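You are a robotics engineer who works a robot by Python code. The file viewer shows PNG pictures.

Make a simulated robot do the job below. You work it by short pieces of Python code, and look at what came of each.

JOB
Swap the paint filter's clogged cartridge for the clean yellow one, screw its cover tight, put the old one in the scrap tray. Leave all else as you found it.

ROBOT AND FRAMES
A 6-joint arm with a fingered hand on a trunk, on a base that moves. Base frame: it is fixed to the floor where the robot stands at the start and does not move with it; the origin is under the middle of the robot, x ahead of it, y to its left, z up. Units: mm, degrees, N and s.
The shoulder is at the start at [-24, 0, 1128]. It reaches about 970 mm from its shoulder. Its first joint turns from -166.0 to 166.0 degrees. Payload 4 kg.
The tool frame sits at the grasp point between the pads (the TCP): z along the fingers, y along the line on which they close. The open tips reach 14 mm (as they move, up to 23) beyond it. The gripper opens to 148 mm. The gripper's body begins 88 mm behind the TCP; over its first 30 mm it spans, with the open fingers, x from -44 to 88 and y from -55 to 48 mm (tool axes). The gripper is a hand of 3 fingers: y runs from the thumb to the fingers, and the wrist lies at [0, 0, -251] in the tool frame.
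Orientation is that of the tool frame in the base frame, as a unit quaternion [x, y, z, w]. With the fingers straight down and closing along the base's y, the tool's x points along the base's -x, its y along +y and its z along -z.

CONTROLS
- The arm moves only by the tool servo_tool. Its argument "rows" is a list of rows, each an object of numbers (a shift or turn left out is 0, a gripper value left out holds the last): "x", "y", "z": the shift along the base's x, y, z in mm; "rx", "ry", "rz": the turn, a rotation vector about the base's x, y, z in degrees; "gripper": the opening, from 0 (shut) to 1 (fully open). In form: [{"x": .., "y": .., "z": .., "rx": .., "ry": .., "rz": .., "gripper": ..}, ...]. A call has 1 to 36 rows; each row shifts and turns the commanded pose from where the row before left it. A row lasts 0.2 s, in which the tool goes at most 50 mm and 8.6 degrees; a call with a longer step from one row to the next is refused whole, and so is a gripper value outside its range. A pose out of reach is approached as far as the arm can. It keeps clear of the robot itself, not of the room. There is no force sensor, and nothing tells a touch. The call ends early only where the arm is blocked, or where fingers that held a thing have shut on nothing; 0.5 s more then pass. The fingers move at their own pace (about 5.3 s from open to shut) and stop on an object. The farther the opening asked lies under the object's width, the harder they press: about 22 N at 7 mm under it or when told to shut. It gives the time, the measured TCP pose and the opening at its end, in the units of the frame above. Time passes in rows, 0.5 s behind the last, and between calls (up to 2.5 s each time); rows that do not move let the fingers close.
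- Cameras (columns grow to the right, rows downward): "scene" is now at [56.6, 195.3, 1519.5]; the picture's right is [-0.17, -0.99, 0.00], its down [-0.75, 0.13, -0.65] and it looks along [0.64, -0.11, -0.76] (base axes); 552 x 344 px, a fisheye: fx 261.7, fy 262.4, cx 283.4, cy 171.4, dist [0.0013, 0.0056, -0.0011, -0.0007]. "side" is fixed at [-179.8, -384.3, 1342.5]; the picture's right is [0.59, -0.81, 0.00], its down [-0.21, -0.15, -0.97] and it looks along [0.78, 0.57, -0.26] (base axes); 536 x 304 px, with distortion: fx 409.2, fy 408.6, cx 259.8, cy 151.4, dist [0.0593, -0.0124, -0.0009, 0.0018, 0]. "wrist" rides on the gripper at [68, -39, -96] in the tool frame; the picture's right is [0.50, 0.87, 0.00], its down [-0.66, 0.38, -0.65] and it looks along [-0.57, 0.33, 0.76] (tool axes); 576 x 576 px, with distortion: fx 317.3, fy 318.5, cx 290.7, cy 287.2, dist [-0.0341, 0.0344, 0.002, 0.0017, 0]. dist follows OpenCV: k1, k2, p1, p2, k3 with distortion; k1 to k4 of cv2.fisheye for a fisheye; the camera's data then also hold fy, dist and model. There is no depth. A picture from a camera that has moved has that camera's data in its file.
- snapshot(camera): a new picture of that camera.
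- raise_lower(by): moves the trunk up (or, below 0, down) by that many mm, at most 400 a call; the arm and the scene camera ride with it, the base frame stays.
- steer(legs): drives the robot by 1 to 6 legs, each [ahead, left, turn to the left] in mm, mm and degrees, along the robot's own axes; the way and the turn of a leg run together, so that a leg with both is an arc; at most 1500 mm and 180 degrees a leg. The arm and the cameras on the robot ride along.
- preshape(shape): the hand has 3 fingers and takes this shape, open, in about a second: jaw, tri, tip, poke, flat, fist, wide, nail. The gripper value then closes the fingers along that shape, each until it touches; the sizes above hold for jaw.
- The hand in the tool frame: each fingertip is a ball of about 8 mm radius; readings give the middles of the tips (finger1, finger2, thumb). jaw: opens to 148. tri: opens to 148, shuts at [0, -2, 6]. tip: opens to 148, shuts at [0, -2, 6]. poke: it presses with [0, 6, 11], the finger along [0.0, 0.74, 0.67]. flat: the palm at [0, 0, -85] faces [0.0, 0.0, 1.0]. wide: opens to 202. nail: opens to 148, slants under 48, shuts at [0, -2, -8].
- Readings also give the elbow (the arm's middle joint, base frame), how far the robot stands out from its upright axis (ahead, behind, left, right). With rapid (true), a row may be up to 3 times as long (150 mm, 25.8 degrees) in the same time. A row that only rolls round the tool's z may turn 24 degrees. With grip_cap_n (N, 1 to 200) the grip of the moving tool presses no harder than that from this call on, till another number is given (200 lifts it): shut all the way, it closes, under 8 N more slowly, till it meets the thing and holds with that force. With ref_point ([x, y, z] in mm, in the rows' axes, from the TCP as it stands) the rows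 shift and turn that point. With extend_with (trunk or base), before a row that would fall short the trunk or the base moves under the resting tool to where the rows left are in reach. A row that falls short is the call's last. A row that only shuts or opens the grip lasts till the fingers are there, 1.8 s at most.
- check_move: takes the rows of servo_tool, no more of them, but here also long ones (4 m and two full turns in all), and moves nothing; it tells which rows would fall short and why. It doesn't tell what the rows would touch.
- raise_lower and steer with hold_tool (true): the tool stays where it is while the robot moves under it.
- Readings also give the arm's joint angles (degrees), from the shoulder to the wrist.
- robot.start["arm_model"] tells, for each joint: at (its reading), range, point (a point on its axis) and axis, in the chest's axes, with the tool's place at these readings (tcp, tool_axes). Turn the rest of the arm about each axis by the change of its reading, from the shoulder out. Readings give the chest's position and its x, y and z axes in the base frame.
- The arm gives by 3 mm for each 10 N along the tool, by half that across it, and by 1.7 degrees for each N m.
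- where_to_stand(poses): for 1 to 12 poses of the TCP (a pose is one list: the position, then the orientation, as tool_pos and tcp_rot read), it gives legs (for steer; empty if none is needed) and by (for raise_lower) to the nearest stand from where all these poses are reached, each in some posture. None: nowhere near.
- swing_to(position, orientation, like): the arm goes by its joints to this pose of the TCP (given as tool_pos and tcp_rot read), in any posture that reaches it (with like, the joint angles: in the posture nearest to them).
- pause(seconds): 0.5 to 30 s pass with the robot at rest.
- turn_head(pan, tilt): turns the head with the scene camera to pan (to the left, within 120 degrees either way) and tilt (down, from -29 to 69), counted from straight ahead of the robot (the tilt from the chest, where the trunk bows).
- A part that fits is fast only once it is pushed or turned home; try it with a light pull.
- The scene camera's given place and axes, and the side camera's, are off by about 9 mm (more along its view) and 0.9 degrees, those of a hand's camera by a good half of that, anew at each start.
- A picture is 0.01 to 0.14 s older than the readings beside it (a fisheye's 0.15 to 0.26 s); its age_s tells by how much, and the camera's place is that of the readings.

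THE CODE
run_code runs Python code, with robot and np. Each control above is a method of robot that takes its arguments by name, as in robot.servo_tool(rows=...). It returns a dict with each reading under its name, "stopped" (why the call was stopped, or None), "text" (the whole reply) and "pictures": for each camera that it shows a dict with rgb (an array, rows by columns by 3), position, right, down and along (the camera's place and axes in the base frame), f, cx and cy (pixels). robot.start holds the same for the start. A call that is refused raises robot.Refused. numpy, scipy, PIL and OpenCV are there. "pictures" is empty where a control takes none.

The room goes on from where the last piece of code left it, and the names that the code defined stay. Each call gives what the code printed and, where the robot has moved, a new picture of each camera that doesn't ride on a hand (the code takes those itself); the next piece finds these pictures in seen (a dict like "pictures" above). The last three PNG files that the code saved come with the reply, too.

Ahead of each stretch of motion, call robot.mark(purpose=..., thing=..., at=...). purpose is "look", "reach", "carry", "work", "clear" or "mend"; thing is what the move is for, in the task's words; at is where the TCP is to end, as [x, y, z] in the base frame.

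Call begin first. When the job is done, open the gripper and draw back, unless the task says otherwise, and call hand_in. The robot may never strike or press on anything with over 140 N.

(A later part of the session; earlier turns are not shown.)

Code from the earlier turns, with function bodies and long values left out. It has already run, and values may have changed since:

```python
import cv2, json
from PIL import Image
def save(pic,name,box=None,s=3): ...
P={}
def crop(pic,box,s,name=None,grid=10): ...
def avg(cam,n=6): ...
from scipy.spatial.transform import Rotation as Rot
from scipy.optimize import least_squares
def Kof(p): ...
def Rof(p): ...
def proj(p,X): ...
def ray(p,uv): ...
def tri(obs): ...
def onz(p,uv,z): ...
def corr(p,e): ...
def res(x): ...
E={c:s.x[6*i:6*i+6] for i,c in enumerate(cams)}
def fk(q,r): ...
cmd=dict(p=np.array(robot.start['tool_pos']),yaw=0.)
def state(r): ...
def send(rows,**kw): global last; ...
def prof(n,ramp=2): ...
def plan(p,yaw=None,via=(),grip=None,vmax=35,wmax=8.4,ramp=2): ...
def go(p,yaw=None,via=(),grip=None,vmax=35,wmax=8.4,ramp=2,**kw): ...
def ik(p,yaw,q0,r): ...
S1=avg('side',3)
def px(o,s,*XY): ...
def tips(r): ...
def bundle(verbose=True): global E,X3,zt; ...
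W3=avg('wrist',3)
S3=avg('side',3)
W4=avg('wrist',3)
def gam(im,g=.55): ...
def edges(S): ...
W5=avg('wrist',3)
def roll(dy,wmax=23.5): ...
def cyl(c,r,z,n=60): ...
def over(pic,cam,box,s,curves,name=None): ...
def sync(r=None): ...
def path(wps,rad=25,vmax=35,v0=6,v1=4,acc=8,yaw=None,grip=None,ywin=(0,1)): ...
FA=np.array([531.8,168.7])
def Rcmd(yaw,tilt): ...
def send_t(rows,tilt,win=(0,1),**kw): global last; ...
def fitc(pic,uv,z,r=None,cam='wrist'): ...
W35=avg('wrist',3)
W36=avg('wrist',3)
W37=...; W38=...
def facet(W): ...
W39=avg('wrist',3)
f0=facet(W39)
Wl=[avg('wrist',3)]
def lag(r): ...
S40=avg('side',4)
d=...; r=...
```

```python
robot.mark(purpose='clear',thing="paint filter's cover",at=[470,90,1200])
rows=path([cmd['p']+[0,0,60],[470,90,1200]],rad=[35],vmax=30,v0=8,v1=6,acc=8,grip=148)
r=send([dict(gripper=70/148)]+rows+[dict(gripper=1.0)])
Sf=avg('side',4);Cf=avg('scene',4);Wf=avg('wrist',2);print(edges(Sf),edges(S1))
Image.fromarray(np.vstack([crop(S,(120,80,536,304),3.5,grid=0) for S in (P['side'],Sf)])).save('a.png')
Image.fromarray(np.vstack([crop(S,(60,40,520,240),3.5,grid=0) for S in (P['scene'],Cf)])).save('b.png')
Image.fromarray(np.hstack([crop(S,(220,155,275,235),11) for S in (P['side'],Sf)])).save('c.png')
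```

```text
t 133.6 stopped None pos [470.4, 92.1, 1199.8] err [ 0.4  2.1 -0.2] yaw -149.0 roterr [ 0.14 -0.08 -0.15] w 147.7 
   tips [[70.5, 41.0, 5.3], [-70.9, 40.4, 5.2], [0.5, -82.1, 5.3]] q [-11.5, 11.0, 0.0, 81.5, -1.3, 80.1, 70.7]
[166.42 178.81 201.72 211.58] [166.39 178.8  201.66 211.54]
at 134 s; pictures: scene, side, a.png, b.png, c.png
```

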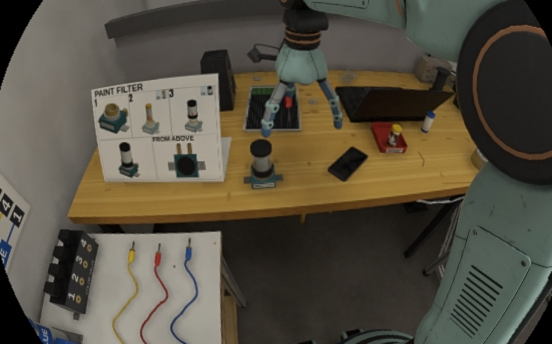

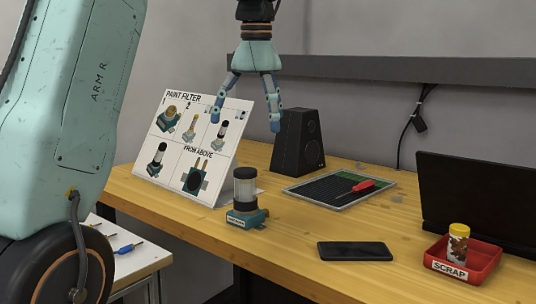

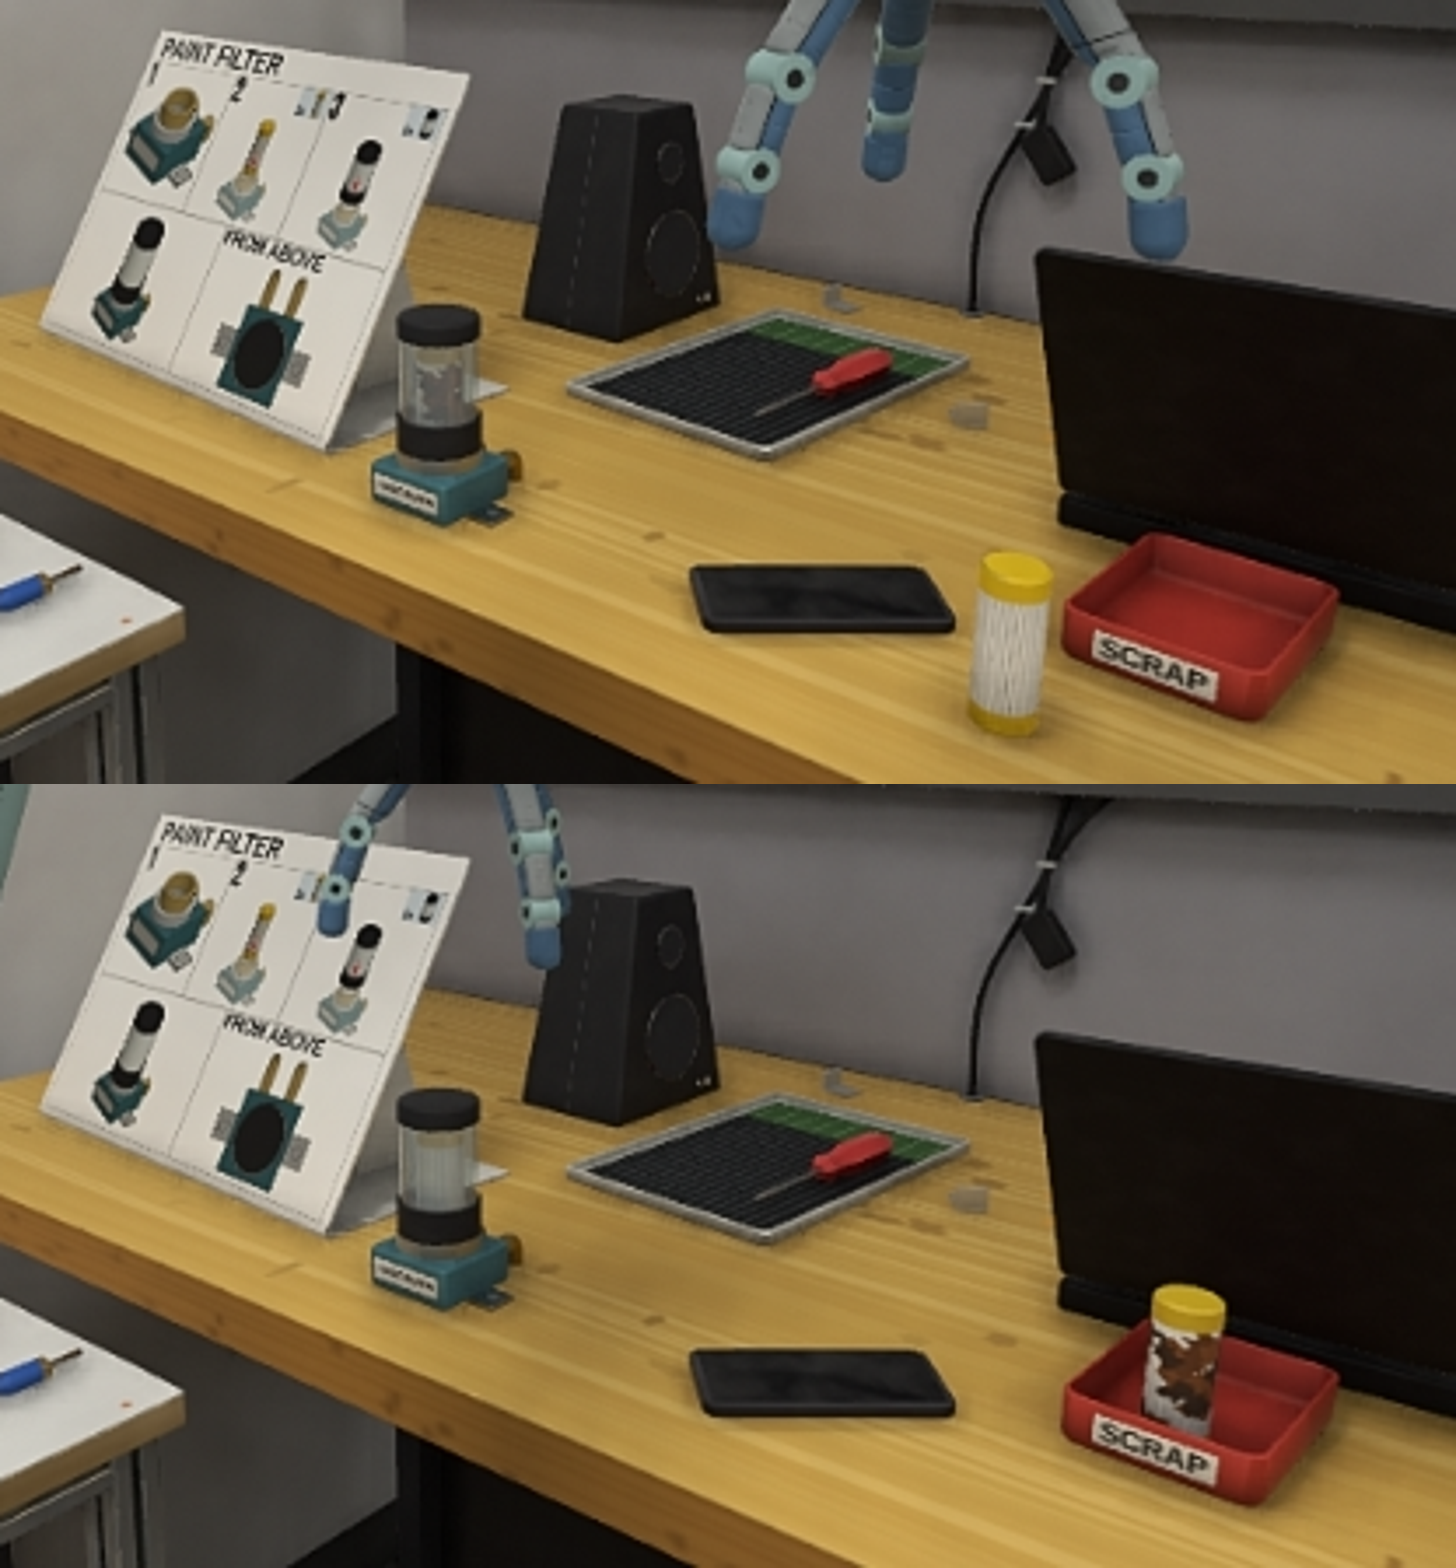

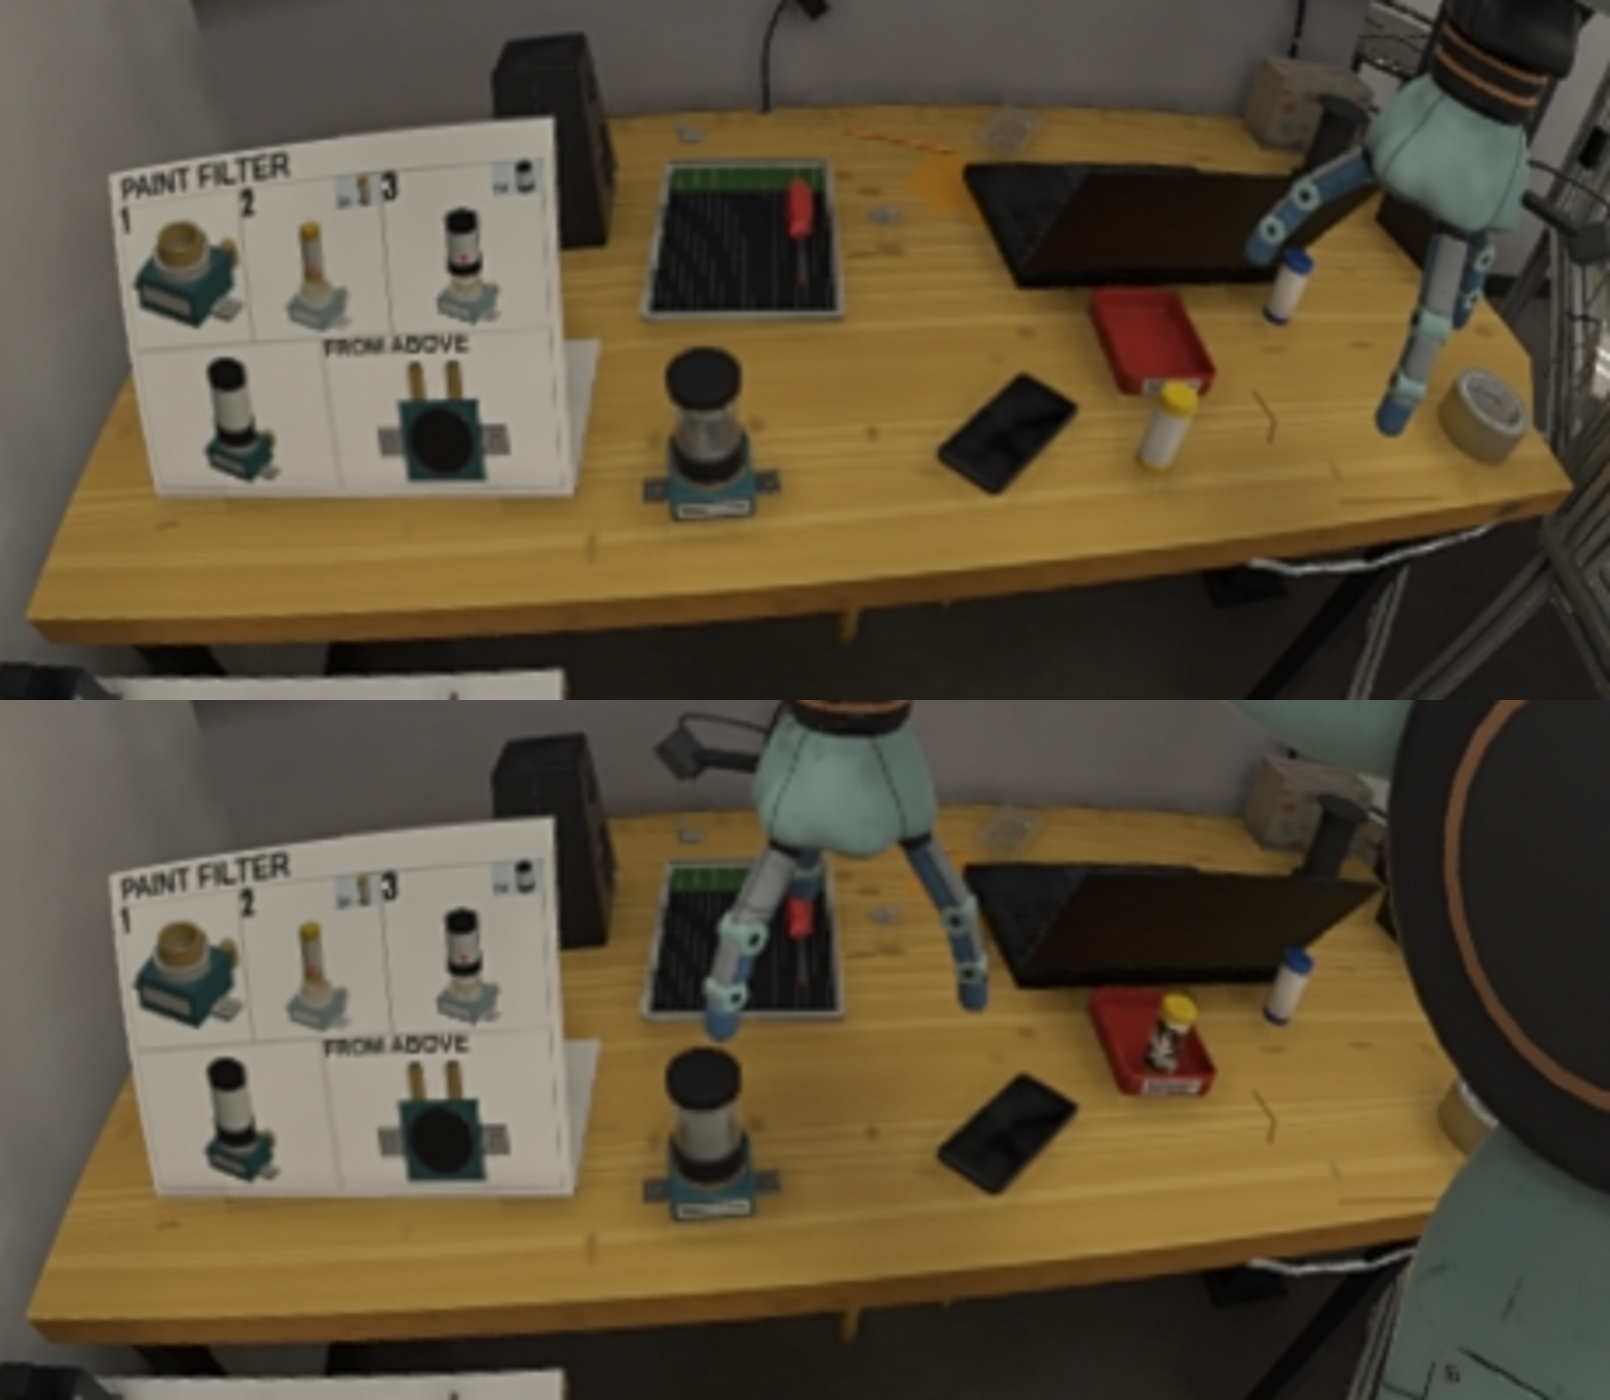

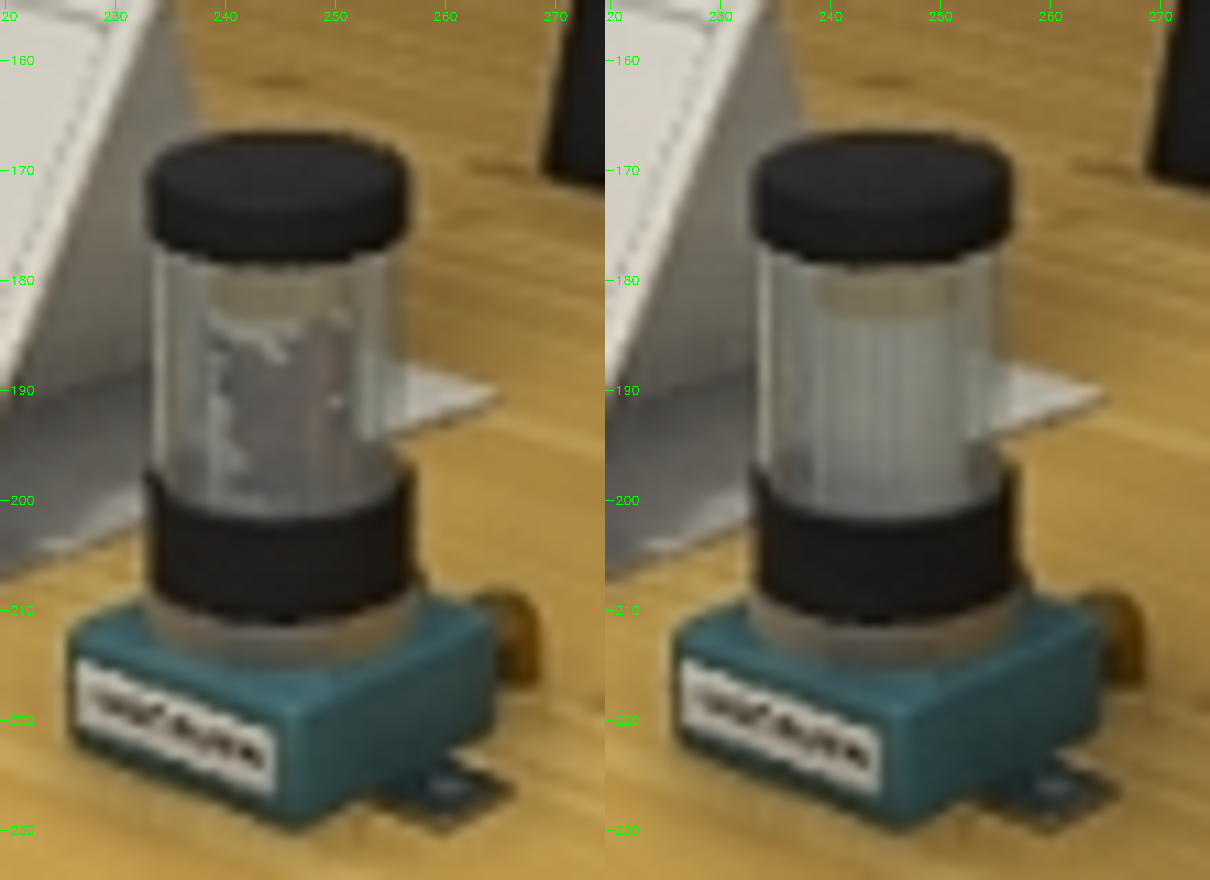

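Request:
hand_in()

```text
Handed in.
```

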